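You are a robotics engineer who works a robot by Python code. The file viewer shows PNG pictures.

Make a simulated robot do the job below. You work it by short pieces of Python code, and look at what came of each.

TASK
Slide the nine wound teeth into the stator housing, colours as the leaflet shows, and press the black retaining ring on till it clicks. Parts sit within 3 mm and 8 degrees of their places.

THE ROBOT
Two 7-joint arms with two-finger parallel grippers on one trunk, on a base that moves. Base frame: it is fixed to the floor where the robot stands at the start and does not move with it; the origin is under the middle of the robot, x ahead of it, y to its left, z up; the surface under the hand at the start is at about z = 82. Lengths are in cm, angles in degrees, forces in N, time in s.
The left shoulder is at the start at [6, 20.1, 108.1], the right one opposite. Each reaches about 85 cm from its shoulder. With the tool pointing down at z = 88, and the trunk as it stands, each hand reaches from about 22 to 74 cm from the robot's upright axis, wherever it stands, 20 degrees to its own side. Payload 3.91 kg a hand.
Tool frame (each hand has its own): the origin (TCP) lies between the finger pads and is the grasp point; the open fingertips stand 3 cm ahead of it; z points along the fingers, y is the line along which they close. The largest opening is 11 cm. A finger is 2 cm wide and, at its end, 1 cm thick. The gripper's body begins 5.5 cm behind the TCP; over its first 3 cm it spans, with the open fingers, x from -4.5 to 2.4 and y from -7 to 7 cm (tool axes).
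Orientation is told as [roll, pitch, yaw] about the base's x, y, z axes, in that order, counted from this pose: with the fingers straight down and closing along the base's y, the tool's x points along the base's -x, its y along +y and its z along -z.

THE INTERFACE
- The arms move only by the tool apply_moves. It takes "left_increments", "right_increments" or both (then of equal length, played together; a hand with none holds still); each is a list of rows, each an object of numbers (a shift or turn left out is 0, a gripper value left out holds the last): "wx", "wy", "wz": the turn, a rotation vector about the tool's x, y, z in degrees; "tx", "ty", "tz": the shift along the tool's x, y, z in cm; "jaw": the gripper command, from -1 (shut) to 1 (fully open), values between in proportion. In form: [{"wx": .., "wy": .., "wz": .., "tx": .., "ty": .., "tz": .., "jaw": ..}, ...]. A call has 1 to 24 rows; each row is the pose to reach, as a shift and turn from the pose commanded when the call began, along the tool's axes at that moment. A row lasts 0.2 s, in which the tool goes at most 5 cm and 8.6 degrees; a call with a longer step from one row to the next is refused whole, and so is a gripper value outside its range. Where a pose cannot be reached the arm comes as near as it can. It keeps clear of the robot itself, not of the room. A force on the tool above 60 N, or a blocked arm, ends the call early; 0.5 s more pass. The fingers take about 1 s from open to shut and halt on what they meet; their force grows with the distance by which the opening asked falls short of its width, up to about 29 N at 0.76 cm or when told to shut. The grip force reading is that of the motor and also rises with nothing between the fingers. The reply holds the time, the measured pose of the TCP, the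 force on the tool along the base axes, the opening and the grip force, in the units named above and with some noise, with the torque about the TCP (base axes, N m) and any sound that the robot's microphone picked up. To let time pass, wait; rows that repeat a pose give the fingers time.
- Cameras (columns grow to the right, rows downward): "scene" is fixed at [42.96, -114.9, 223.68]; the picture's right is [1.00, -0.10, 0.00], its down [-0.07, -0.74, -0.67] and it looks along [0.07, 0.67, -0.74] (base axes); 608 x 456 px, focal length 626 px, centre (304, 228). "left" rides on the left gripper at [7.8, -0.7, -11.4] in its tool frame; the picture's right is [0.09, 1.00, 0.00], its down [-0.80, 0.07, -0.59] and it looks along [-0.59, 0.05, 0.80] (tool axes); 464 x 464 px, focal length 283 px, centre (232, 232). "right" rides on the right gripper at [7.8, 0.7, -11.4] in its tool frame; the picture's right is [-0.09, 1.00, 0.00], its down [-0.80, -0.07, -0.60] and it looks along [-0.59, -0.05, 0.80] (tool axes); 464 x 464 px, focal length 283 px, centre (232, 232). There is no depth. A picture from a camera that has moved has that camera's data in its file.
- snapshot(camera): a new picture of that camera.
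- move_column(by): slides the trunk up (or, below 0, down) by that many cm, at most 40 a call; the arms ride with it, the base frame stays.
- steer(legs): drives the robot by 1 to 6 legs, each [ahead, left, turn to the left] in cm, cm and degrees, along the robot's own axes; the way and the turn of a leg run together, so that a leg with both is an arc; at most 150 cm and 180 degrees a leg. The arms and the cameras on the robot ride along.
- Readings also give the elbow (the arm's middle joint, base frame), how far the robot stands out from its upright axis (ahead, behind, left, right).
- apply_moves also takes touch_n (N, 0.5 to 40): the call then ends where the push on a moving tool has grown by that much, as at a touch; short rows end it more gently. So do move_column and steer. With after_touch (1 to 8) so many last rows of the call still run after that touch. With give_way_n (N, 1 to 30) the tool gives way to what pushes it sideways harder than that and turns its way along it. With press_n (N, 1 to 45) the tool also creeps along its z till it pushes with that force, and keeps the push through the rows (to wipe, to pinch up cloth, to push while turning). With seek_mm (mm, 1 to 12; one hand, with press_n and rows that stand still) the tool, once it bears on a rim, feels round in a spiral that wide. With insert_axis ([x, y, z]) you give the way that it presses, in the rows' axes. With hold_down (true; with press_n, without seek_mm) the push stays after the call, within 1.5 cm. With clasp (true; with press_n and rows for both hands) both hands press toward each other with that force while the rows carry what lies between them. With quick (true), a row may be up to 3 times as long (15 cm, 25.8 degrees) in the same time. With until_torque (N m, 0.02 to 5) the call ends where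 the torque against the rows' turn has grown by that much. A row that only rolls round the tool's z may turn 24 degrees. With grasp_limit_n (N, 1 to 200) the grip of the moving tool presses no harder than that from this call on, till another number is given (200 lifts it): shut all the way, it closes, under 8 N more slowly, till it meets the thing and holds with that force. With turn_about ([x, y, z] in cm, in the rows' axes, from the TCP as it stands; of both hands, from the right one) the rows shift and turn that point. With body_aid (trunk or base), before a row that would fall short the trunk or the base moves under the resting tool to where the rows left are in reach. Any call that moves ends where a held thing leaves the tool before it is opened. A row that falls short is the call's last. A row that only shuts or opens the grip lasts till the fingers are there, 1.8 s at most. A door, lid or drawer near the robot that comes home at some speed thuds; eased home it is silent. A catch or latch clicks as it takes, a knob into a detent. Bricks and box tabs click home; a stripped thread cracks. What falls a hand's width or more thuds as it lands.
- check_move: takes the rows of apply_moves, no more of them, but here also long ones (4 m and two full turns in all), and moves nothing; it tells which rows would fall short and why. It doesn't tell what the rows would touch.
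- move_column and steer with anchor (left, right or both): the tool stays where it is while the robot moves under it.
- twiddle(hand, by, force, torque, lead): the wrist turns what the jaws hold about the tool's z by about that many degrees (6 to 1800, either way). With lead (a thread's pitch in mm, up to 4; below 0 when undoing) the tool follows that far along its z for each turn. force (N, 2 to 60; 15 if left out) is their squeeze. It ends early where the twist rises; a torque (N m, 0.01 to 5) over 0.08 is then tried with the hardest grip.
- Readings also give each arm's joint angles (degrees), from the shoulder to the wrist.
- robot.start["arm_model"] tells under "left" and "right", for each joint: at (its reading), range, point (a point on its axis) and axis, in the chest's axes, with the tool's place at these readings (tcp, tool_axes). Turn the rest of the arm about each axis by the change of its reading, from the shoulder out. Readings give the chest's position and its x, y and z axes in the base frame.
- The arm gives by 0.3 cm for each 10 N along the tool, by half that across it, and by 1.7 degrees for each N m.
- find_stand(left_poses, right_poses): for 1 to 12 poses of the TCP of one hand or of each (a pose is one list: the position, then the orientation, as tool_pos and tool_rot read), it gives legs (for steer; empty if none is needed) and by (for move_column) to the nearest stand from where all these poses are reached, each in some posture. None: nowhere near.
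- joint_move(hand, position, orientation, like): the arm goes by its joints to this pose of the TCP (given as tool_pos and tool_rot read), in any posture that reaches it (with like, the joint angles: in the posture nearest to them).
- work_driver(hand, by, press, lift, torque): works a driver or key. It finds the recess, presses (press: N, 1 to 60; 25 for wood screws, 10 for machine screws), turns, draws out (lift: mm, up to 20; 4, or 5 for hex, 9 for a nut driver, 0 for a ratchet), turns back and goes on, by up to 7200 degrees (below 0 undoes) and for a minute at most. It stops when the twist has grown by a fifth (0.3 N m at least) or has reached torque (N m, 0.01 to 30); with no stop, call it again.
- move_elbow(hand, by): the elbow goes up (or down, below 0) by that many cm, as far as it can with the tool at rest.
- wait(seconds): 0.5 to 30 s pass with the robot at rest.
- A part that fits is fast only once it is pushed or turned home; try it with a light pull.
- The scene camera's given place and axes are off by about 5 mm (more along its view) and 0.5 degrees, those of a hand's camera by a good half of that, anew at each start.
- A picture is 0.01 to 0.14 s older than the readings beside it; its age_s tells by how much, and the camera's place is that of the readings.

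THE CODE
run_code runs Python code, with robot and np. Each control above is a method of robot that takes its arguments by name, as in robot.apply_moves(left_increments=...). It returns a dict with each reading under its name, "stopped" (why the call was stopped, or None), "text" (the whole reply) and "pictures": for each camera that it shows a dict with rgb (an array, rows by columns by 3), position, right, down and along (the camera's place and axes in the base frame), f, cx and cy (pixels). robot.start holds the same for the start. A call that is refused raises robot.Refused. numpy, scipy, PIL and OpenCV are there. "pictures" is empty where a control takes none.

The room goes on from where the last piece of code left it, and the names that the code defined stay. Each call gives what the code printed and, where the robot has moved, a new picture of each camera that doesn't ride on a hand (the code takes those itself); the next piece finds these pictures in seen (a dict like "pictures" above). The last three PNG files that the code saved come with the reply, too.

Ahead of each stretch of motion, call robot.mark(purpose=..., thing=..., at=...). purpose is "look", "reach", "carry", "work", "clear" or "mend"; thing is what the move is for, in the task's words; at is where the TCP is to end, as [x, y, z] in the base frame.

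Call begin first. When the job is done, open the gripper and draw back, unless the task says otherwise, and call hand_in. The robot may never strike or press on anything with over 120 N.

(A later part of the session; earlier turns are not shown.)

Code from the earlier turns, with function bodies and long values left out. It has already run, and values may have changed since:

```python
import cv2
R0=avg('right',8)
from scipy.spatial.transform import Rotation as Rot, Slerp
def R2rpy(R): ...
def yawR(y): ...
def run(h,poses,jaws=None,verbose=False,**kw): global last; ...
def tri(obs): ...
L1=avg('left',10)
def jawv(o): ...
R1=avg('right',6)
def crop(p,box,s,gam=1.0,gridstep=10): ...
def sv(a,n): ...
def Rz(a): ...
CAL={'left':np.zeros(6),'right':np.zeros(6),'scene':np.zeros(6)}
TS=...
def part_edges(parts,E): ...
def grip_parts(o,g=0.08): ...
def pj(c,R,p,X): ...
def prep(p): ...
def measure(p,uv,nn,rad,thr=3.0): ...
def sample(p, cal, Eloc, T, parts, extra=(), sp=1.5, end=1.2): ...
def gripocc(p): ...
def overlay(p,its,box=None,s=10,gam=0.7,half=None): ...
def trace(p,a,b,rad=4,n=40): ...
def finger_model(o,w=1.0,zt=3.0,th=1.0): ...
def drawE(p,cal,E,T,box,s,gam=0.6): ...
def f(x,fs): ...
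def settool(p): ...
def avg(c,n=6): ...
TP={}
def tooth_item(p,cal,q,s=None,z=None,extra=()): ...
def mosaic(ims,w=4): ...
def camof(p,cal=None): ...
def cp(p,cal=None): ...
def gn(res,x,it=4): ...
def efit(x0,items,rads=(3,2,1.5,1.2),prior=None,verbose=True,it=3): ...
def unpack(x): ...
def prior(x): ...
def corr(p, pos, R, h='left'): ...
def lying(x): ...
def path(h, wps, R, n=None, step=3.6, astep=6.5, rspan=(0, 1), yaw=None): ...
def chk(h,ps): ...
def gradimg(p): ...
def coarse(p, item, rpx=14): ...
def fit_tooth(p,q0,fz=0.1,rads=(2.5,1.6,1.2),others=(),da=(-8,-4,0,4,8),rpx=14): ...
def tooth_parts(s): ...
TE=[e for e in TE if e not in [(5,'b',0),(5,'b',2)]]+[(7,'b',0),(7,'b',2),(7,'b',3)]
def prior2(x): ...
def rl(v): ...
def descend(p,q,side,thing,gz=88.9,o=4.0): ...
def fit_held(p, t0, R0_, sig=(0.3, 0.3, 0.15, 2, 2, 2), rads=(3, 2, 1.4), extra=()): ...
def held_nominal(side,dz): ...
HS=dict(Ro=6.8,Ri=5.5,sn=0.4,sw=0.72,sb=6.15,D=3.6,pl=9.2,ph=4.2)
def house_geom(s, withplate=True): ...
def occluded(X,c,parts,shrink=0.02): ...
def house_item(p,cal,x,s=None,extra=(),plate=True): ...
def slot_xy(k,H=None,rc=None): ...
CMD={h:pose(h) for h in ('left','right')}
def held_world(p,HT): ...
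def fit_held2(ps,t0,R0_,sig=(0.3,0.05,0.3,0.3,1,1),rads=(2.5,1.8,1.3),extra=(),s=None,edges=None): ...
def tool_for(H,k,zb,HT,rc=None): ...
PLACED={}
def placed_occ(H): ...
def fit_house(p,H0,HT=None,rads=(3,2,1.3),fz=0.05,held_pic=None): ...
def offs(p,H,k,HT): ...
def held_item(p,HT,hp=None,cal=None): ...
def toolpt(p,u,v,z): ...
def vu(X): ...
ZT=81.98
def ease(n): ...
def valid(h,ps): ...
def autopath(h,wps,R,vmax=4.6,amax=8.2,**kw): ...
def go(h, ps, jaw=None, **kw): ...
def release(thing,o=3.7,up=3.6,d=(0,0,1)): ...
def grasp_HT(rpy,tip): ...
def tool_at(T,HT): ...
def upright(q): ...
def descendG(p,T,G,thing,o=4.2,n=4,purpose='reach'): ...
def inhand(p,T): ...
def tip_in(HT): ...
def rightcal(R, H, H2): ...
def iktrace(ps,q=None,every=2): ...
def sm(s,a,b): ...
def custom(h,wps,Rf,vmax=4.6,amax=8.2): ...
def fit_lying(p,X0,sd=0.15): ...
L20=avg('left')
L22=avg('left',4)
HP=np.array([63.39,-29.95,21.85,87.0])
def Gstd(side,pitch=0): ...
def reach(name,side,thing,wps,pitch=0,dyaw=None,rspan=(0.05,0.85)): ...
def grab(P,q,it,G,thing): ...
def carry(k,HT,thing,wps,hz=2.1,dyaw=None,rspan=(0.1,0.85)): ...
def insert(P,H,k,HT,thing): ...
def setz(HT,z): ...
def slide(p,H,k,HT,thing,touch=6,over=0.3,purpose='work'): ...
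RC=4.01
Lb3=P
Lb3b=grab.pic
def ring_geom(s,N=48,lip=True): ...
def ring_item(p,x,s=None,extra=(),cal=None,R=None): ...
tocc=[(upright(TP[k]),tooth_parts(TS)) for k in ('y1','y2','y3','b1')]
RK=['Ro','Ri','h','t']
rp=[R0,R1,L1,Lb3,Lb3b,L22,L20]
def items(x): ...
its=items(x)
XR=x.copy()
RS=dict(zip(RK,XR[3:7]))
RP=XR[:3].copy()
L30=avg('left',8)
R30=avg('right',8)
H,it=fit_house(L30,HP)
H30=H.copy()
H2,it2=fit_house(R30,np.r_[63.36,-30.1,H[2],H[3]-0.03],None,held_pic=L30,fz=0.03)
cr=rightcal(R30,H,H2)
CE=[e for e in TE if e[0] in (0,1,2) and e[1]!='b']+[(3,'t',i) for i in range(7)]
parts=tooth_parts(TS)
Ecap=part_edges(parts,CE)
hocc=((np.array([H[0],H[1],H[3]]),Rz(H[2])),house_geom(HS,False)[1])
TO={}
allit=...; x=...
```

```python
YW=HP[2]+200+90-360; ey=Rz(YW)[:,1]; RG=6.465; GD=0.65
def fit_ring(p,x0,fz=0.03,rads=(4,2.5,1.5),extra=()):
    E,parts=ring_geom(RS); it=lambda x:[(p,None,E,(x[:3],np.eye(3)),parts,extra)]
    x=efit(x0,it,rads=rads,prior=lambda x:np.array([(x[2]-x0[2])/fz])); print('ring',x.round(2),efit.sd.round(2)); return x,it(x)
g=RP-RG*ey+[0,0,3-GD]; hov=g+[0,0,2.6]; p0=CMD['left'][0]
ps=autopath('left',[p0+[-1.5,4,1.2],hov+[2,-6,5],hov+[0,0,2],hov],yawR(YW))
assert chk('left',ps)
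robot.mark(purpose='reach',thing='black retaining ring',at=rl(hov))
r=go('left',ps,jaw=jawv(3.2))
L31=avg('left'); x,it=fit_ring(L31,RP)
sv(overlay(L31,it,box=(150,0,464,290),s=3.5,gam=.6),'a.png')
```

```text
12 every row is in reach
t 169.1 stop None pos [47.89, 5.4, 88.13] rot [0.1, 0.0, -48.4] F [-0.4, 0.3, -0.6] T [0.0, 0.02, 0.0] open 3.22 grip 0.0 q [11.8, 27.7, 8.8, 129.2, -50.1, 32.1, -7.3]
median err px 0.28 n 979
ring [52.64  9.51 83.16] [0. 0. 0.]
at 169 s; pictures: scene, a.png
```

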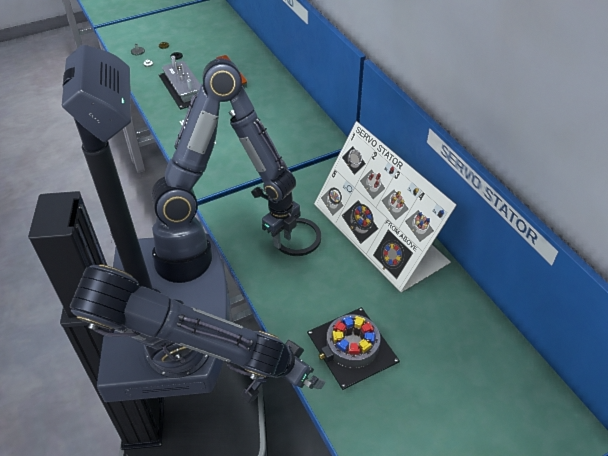

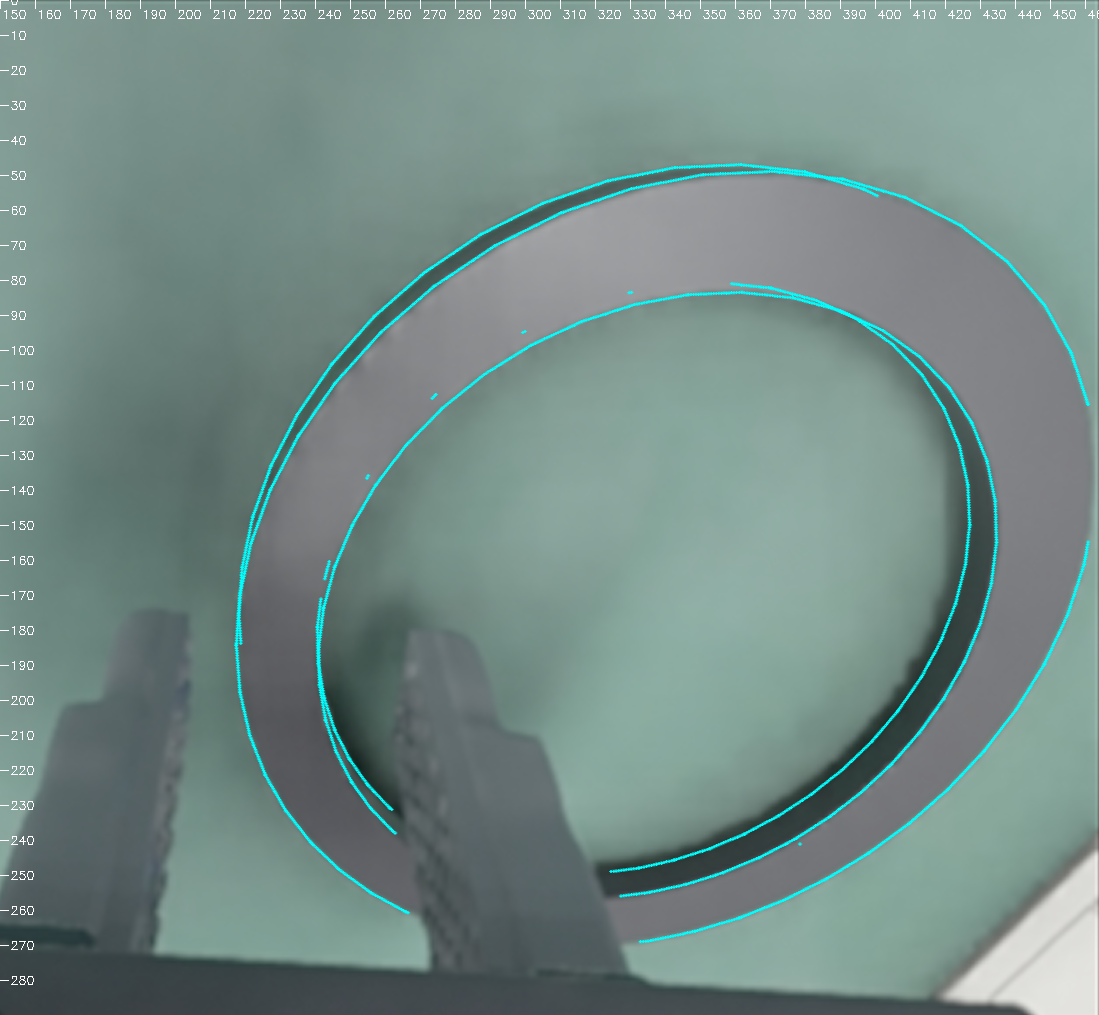

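```python
GR=(np.array([0,RG,3-GD]),yawR(YW).T)
r=descendG(L31,(x,np.eye(3)),GR,'black retaining ring',o=3.2)
L32=avg('left'); x2,it=fit_ring(L32,x,fz=0.1,rads=(3,2,1.5)); Ha=inhand(L32,(x2,np.eye(3))); print('ring in tool',Ha[0].round(2))
ims=[overlay(L32,it,box=(170,20,464,300),s=3,gam=.6)]
dd=Ha[0]-GR[0]
if r['stopped'] is None and np.abs(dd).max()<0.3:
    p,R=CMD['left']
    if np.abs(dd).max()>0.1: p1=p+R@dd; r=run('left',[(p1,R),(p1,R)],[jawv(3.2),-1])
    else: r=run('left',[(p,R)],[-1])
    L33=avg('left'); x3,it=fit_ring(L33,x2,fz=0.1,rads=(3,2,1.5)); HR=inhand(L33,(x3,np.eye(3))); print('ring in tool',HR[0].round(2))
    ims.append(overlay(L33,it,box=(170,20,464,300),s=3,gam=.6))
sv(np.hstack(ims),'a.png')
```

```text
t 170.7 stop None pos [47.81, 5.24, 85.45] rot [0.0, 0.0, -48.3] F [-0.3, 0.2, 0.2] T [0.02, -0.01, -0.01] open 3.22 grip 0.0 q [9.2, 32.9, 4.4, 129.3, -56.5, 27.2, -1.0]
median err px 0.47 n 871
ring [52.51  9.49 83.13] [0. 0. 0.]
ring in tool [0.08 6.56 2.32]
t 171.4 stop None pos [47.78, 5.22, 85.4] rot [-0.1, 0.1, -48.3] F [0.1, -0.2, 0.3] T [-0.05, 0.02, 0.01] open 1.47 grip 29.6 q [9.3, 33.0, 4.5, 129.3, -56.4, 27.2, -1.0]
median err px 0.48 n 774
ring [52.59  9.41 83.08] [0. 0. 0.]
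ring in tool [0.   6.5  2.22]
at 171 s; pictures: scene, a.png
```

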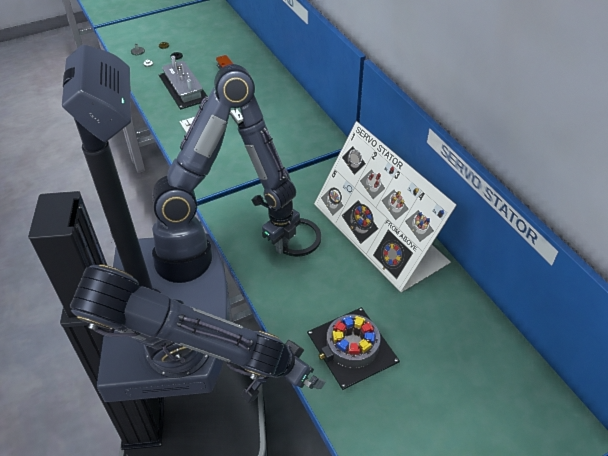

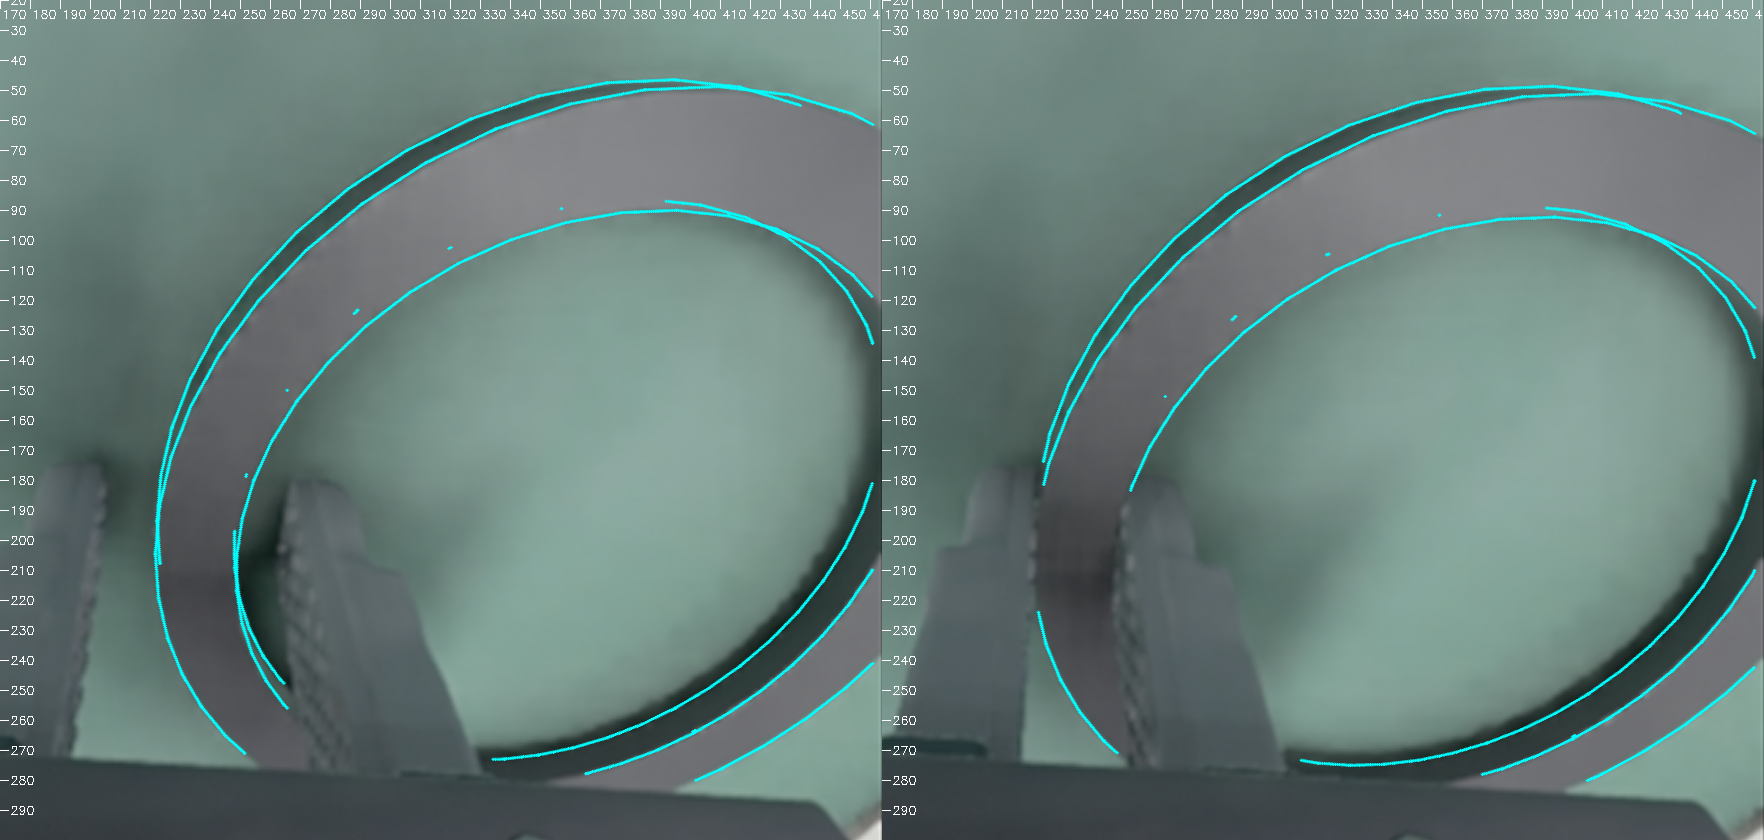

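```python
ex=Rz(YW)[:,0]; TH=9.1
HR=(np.array([0.0,6.5,2.25]),HR[1])
def ring_target(H,e,up,th=TH):
    Rr=Rot.from_rotvec(-np.radians(th)*ex).as_matrix()
    yc=(6.81-e+0.8*np.sin(np.radians(th)))/np.cos(np.radians(th))
    z=H[3]+yc*np.sin(np.radians(th))+0.8*np.cos(np.radians(th))+up
    return np.r_[H[:2]+e*ey[:2],z],Rr
def fit_heldring(p,HR,extra=(),rads=(5,3,2,1.4),more=()):
    E,parts=ring_geom(RS,lip=False); t,Rt=p['tool']['left']; piv=np.array([0,0,2.6])
    def loc(x):
        dR=cv2.Rodrigues(np.radians([x[3],x[4],0.]))[0]; return piv+dR@(HR[0]-piv)+x[:3],dR@HR[1]
    def it(x):
        a,b=loc(x); return [(q,cal,E,(t+Rt@a,Rt@b),parts,list(extra)+([((t,Rt),grip_parts(p['open']))] if q['cam']!='left' else [])) for q,cal in [(p,None)]+list(more)]
    x=efit(np.zeros(5),it,rads=rads,prior=lambda x:x/np.array([.05,.02,.02,1,1])*1.0)
    print('ring delta',x.round(2),efit.sd.round(2)); return loc(x),it(x)
def fit_stator(p,H0,extra=(),rads=(4,2.5,1.5,1.2),cal=None,fz=0.05):
    E,hp=house_geom(HS,False); parts=tooth_parts(TS); Es=[E]; occ=[]
    Ek=[]
    for k in range(9):
        Rw=Rz(40*k); t=np.r_[RC*Rw[:2,0],-HS['D']]+Rw@np.r_[TO[k][:2],0]; Rk=Rw@Rz(TO[k][3]); Es.append(Ecap@Rk.T+t)
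        for poly,z0,z1 in parts[:6]: occ.append(([tuple(Rk[:2,:2]@np.array(v)+t[:2]) for v in poly],z0+t[2],z1+t[2]))
    E=np.concatenate(Es)
    it=lambda x:[(p,cal,E,(np.array([x[0],x[1],x[3]]),Rz(x[2])),hp+occ,extra)]
    x=efit(H0,it,rads=rads,prior=lambda x:np.array([(x[3]-H0[3])/fz,(x[2]-21.85)/0.05])); print('stator',x.round(2),efit.sd.round(2)); return x,it(x)
def ring_offs(T,H):
    n=T[1][:,2]; d=T[0]-H[[0,1,3]]; th=np.degrees(np.arcsin(n@ey)); e=d@ey
    up=T[0][2]-ring_target(H,e,0,th)[0][2]
    print('ring: along %.2f across %.2f above contact %.2f tilt %.1f side tilt %.1f'%(e,d@ex,up,th,np.degrees(np.arcsin(n@ex)))); return e,d@ex,up,th
x,_=fit_stator(L30,H30); print('bias',(x-H30).round(2)); SB=x-H30
tg,Rt=tool_at(ring_target(HP,0.45,2.6),HR); p0=CMD['left'][0]
ps=autopath('left',[p0+[0,0,9.5],tg+[-3,8,2.5],tg+[0,0,1.3],tg],Rt,rspan=(0.2,0.9),vmax=3.8)
assert chk('left',ps)
robot.mark(purpose='carry',thing='black retaining ring',at=rl(tg))
r=go('left',ps)
L34=avg('left'); R34=avg('right')
HR2,itr=fit_heldring(L34,HR); TR=held_world(L34,HR2); rocc=[(TR,ring_geom(RS)[1])]
H,its=fit_stator(L34,HP,rocc); ring_offs(TR,H)
sv(np.hstack([overlay(L34,itr+its,box=(170,20,464,300),s=3.5,gam=.7),crop(R34,(180,145,310,285),7,.7)]),'a.png')
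```

```text
median err px 0.33 n 1940
stator [ 63.29 -30.05  21.88  86.98] [0.   0.   0.02 0.  ]
bias [ 0.   -0.    0.02 -0.01]
16 every row is in reach
t 175.6 stop None pos [59.08, -33.6, 94.56] rot [-9.4, 0.1, -48.3] F [0.4, -0.2, -0.6] T [-0.04, 0.03, 0.0] open 1.47 grip 29.0 q [-26.8, 66.6, 25.2, 66.5, -31.2, 68.2, 9.9]
median err px 0.35 n 614
ring delta [-0.02 -0.02  0.01 -0.2   0.37] [0.   0.   0.01 0.06 0.09]
median err px 0.39 n 1370
stator [ 63.35 -29.96  21.89  86.97] [0.   0.   0.02 0.01]
ring: along 0.45 across -0.11 above contact 2.48 tilt 9.2 side tilt 0.4
at 176 s; pictures: scene, a.png
```

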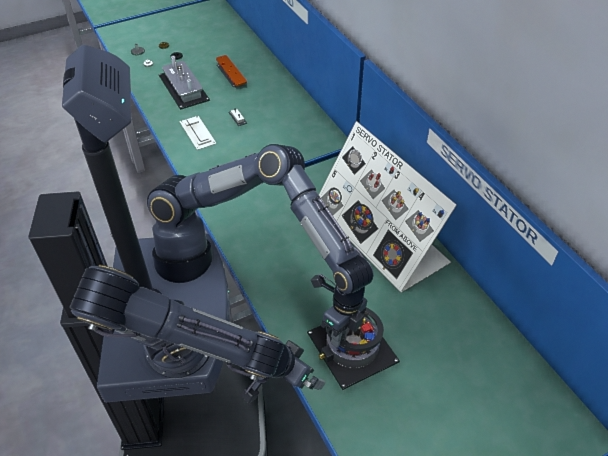

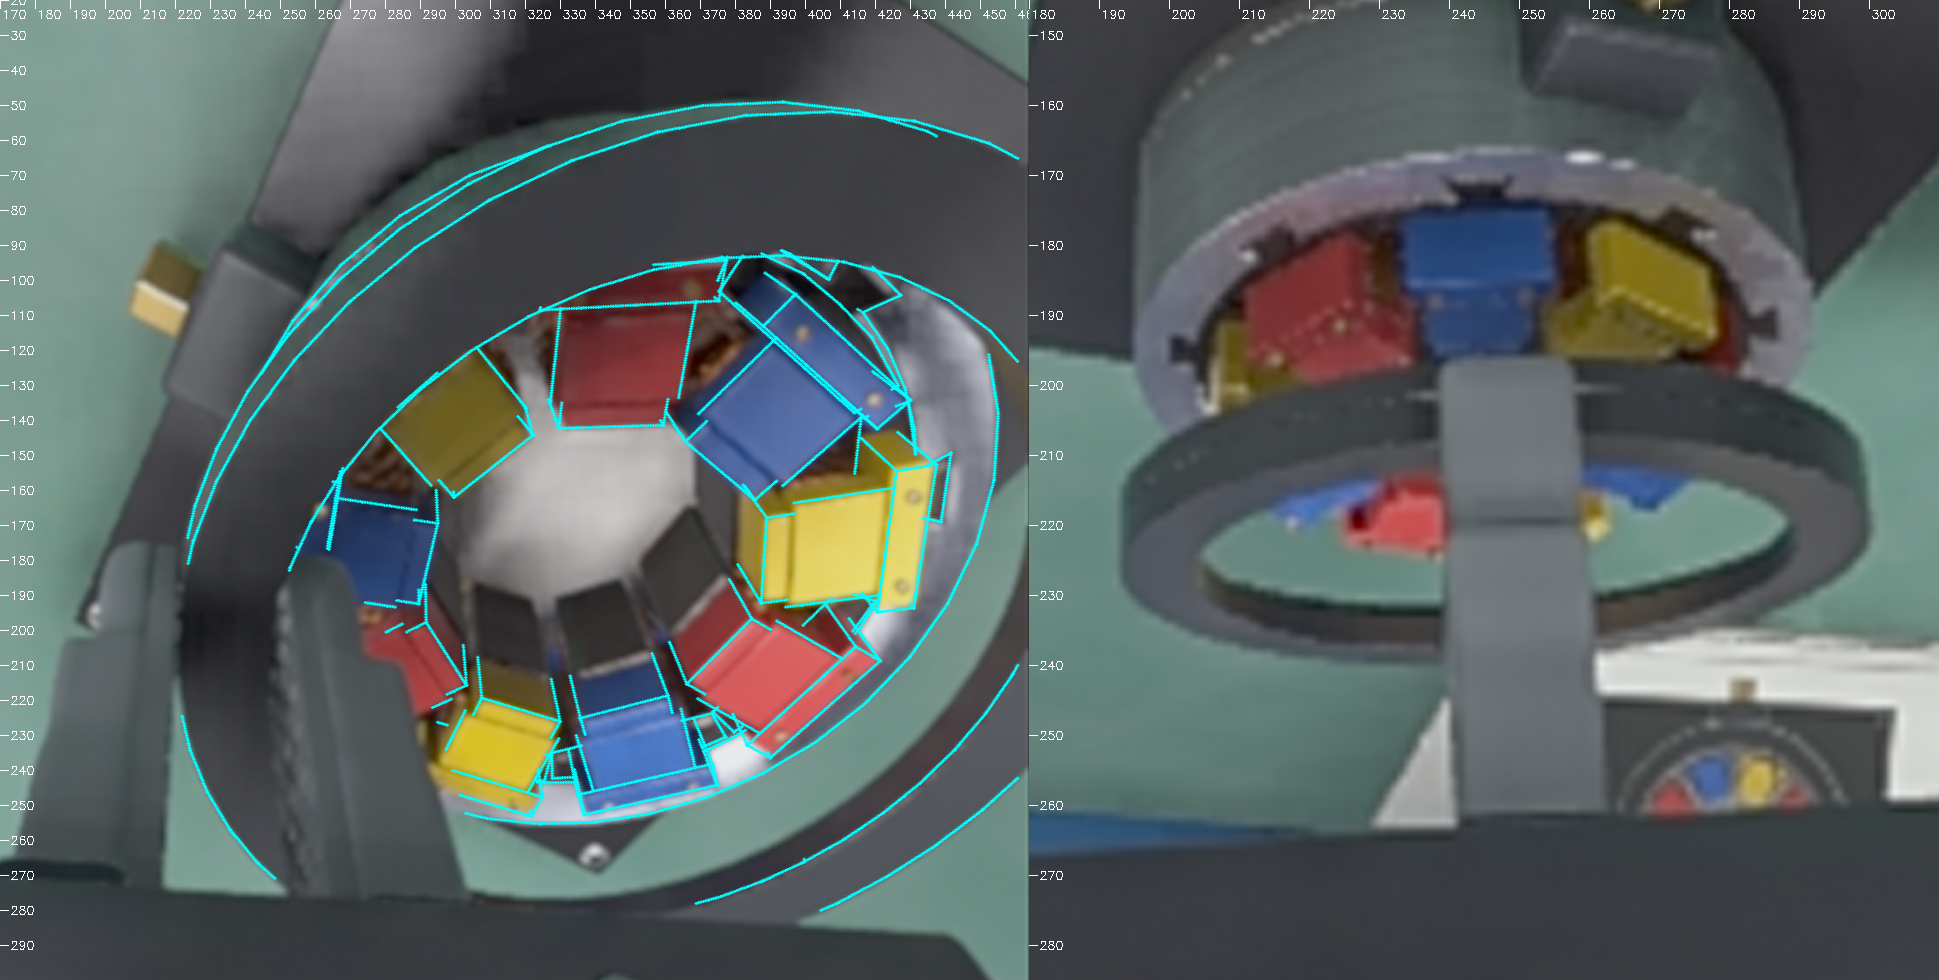

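```python
HR=((HR[0]+HR2[0])/2,Rot.from_matrix([HR[1],HR2[1]]).mean().as_matrix())
ps=[corr(L34,*tool_at(ring_target(H,e,up),HR)) for e,up in ((0.47,2.2),(0.48,1.7),(0.48,1.2),(0.46,0.8),(0.42,0.45),(0.35,0.2),(0.28,0.02))]
robot.mark(purpose='carry',thing='black retaining ring',at=rl(ps[-1][0]))
r=run('left',ps,touch_n=4)
L35=avg('left'); R35=avg('right')
HR2,itr=fit_heldring(L35,HR,rads=(3,2,1.4)); TR=held_world(L35,HR2); rocc=[(TR,ring_geom(RS)[1])]
H,its=fit_stator(L35,H,rocc); ring_offs(TR,H)
sv(np.hstack([overlay(L35,itr+its,box=(170,20,464,300),s=3.5,gam=.7),crop(R35,(180,135,310,275),7,.6)]),'a.png')
```

```text
t 177.5 stop None pos [59.08, -33.76, 92.17] rot [-9.2, -0.1, -48.8] F [-0.5, 0.1, -1.0] T [-0.02, 0.01, 0.01] open 1.47 grip 28.8 q [-26.6, 68.7, 24.2, 67.4, -32.2, 65.1, 9.8]
median err px 0.34 n 620
ring delta [-0.   -0.01  0.   -0.07  0.2 ] [0.   0.   0.01 0.06 0.09]
median err px 0.47 n 1364
stator [ 63.31 -29.91  21.91  86.98] [0.   0.   0.02 0.01]
ring: along 0.33 across -0.03 above contact 0.12 tilt 8.9 side tilt 0.3
at 178 s; pictures: scene, a.png
```

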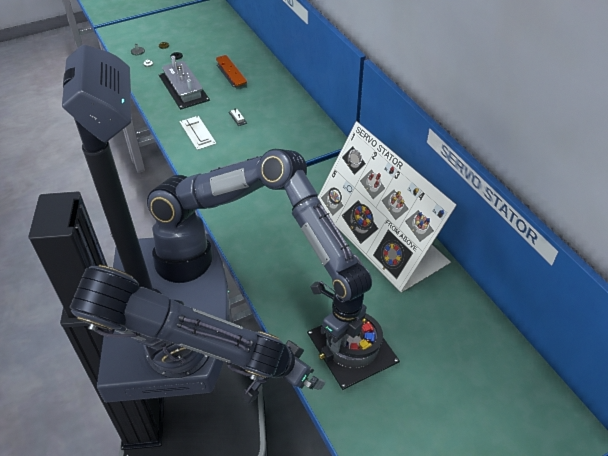

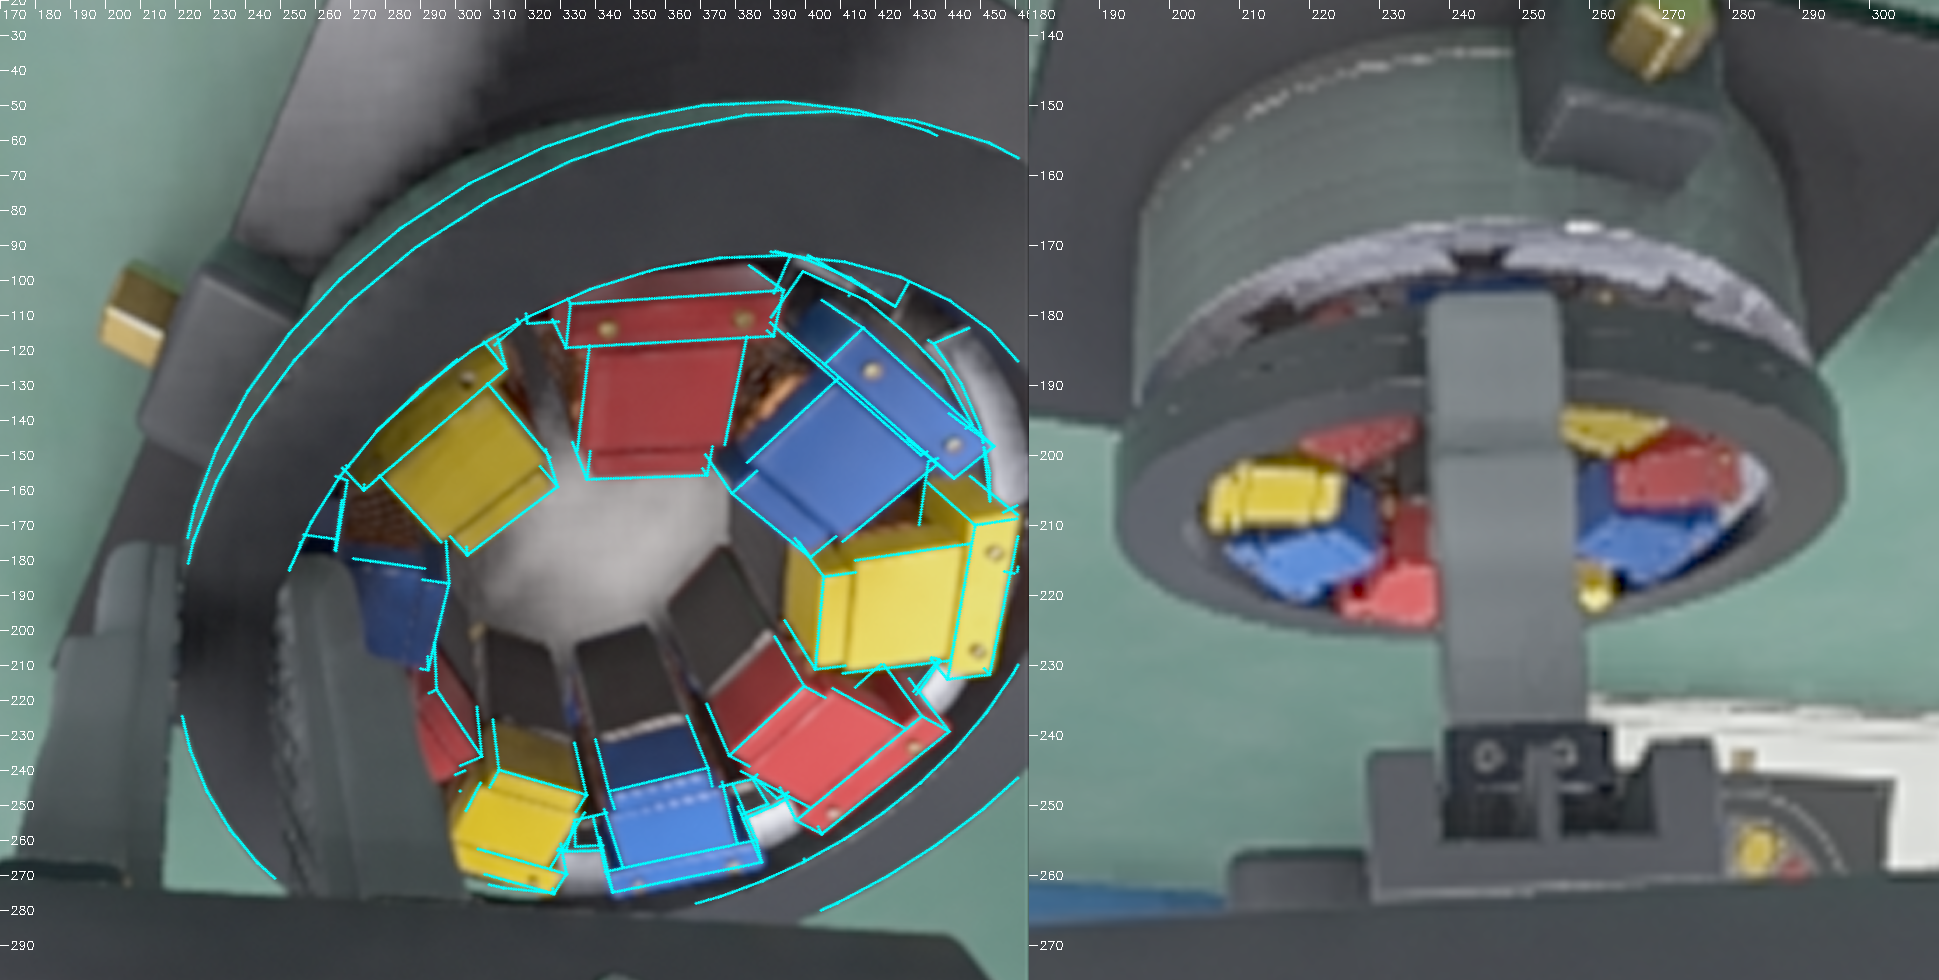

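```python
L36=avg('left',8); R36=avg('right',6)
sv(crop(L36,(0,0,464,464),3,0.7,50),'l.png')
sv(crop(R36,(170,125,320,285),8,0.7),'r.png')
TR=held_world(L36,HR)
H2,its=fit_stator(L36,H,extra=[(TR,ring_geom(RS)[1])])
ring_offs(TR,H2); print(L36['tool']['left'][0], HR[0], R2rpy(L36['tool']['left'][1]))
```

```text
median err px 0.47 n 1360
stator [ 63.3  -29.91  21.9   86.99] [0.   0.   0.02 0.01]
ring: along 0.34 across -0.03 above contact 0.09 tilt 8.9 side tilt 0.1
[ 58.97214526 -33.64482011  92.14481217] [-0.00888145  6.49065617  2.24388115] [ -9.07585125  -0.07112449 -48.71730025]
at 178 s; pictures: l.png, r.png
```

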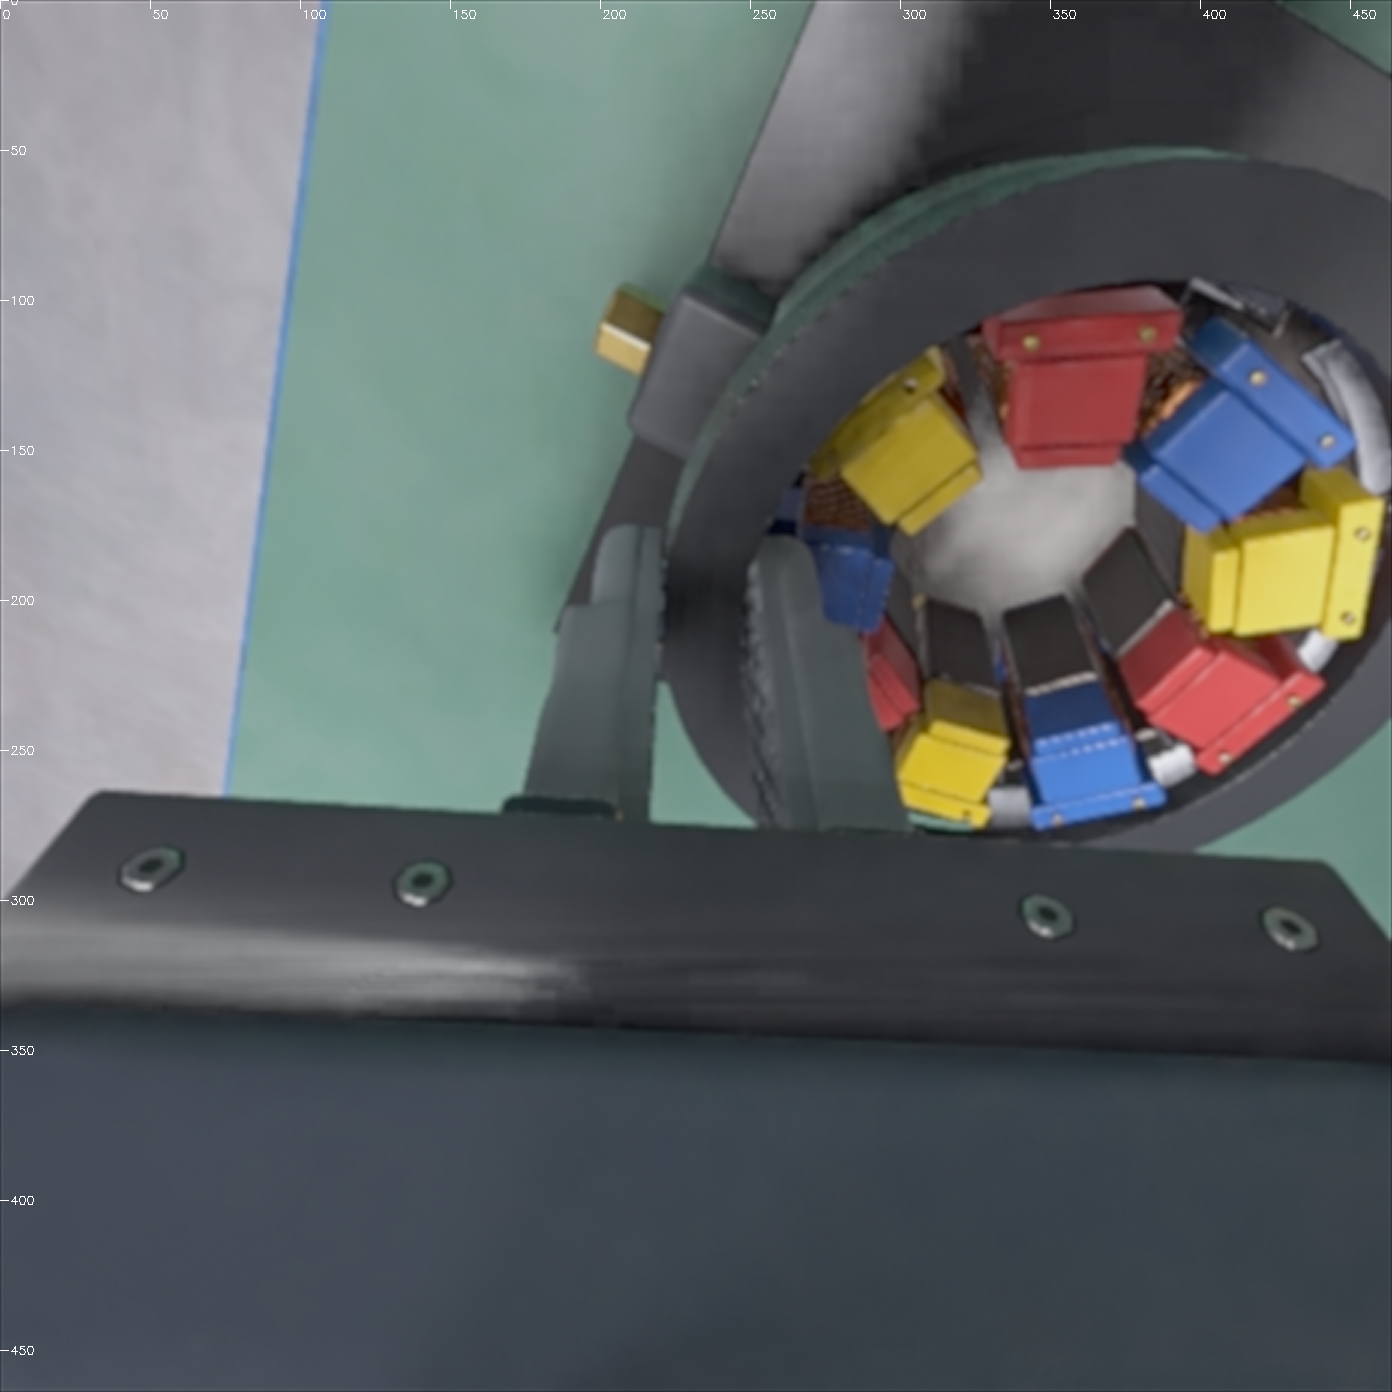

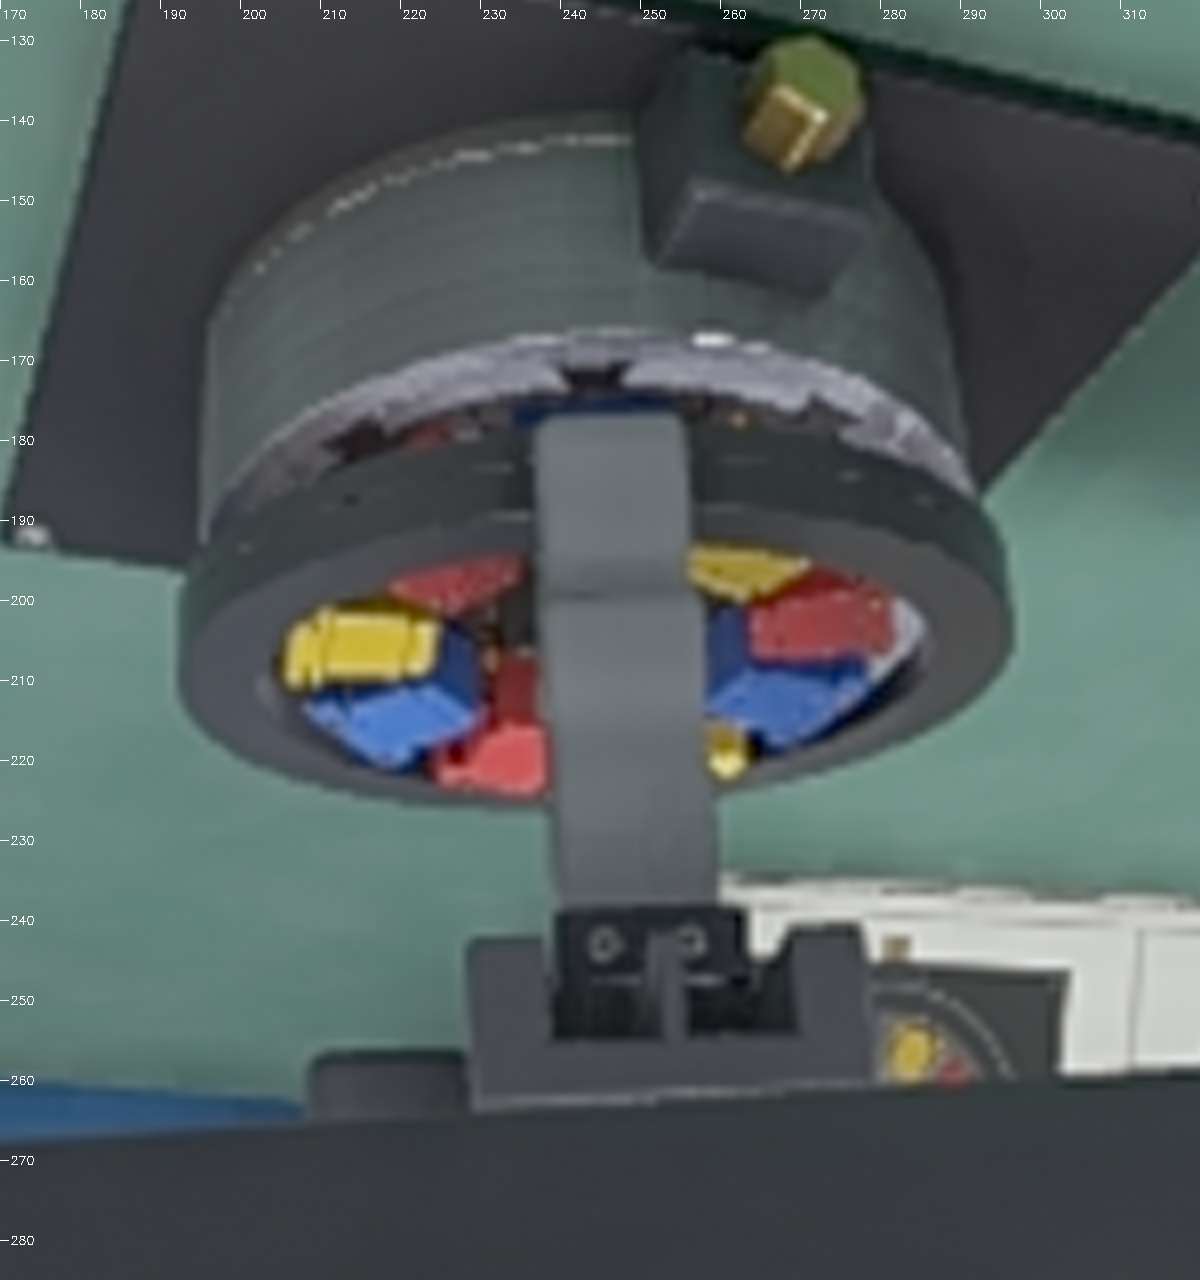

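```python
H=H2
pc,Rc=CMD['left']
tgt=pc-0.12*ey+np.array([0,0,-0.08])
robot.mark(purpose='carry',thing='black retaining ring',at=rl(tgt))
r=run('left',[(pc+(tgt-pc)*0.6,Rc),(tgt,Rc)],verbose=True)
L37=avg('left',6)
TR=held_world(L37,HR)
H2,its=fit_stator(L37,H,extra=[(TR,ring_geom(RS)[1])])
ring_offs(TR,H2)
```

```text
time: 178.2
left_tool_pos: [58.99, -33.79, 92.15]
left_tool_rot: [-9.2, -0.1, -48.8]
left_wrist_force: [1.9, 0.1, -1.9]
left_wrist_torque: [-0.06, 0.02, -0.06]
left_opening: 1.47
left_grip_force: 29.4
left_joint angles: [-26.7, 68.7, 24.2, 67.4, -32.2, 65.0, 9.9]
left_elbow: [48.24, -6.09, 124.58]
right_tool_pos: [47.37, -46.17, 102.63]
right_tool_rot: [0.1, -28.2, 45.1]
right_wrist_force: [-0.3, 0.2, 0.3]
right_wrist_torque: [0.01, -0.01, 0.04]
right_opening: 11.01
right_grip_force: 0.1
right_joint angles: [-20.1, -8.5, -43.0, 127.6, 3.8, 41.0, -74.6]
right_elbow: [15.21, -50.22, 139.08]
left joints allow a turn about the tool's z of: [190.0, -200.0]
trunk travel left (down, up): [-52.6, 6.4]
robot x, y, heading: [13.53, -16.88, -0.0]
stands out: [53.0, 28.7, 29.4, 42.1]
chest position: [14.21, -17.14, 108.07]
chest axes: [[1.0, 0.0, -0.0017], [0.0, 1.0, 0.0012], [0.0017, -0.0012, 1.0]]
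median err px 0.47 n 1388
stator [ 63.38 -29.98  21.86  86.92] [0.   0.   0.02 0.01]
ring: along 0.24 across -0.05 above contact 0.04 tilt 8.8 side tilt 0.1
at 178 s; pictures: scene
```

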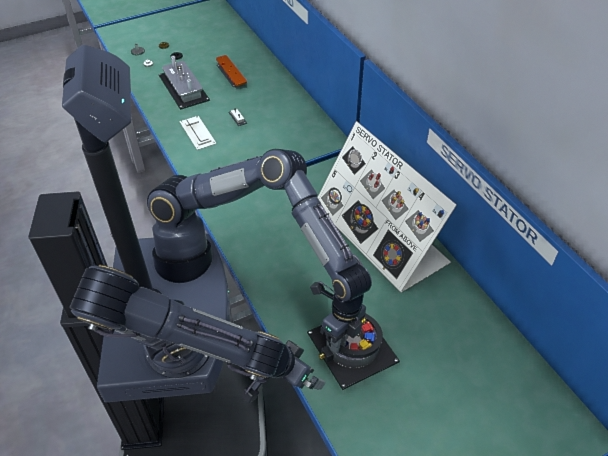

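```python
pc,Rc=CMD['left']
robot.mark(purpose='clear',thing='black retaining ring',at=rl(pc+[0,0,1.5]))
r=run('left',[(pc,Rc),(pc,Rc),(pc,Rc),(pc+[0,0,0.4],Rc),(pc+[0,0,1.1],Rc),(pc+[0,0,1.5],Rc)],[jawv(2.3)]*6,verbose=True)
L38=avg('left',8); R38=avg('right',6)
sv(crop(L38,(150,20,464,330),4,0.7,50),'l.png')
sv(crop(R38,(170,125,320,285),8,0.7),'r.png')
```

```text
time: 180.2
left_tool_pos: [58.82, -33.94, 93.59]
left_tool_rot: [-9.0, -0.2, -48.6]
left_wrist_force: [0.2, -0.3, -0.8]
left_wrist_torque: [-0.02, 0.0, -0.01]
left_opening: 2.27
left_grip_force: 0.1
left_joint angles: [-27.2, 67.4, 24.4, 67.1, -31.6, 66.6, 10.1]
left_elbow: [47.45, -5.79, 125.33]
right_tool_pos: [47.36, -46.17, 102.63]
right_tool_rot: [0.1, -28.3, 45.1]
right_wrist_force: [0.1, -0.7, -0.6]
right_wrist_torque: [-0.05, 0.02, 0.02]
right_opening: 11.01
right_grip_force: 0.2
right_joint angles: [-20.1, -8.5, -43.0, 127.6, 3.8, 41.0, -74.6]
right_elbow: [15.21, -50.22, 139.08]
left joints allow a turn about the tool's z of: [190.0, -200.0]
trunk travel left (down, up): [-52.6, 6.4]
robot x, y, heading: [13.53, -16.88, -0.0]
stands out: [52.9, 28.7, 29.4, 42.1]
chest position: [14.2, -17.13, 108.07]
chest axes: [[1.0, -0.0001, -0.0015], [0.0001, 1.0, 0.0012], [0.0015, -0.0012, 1.0]]
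at 180 s; pictures: scene, l.png, r.png
```

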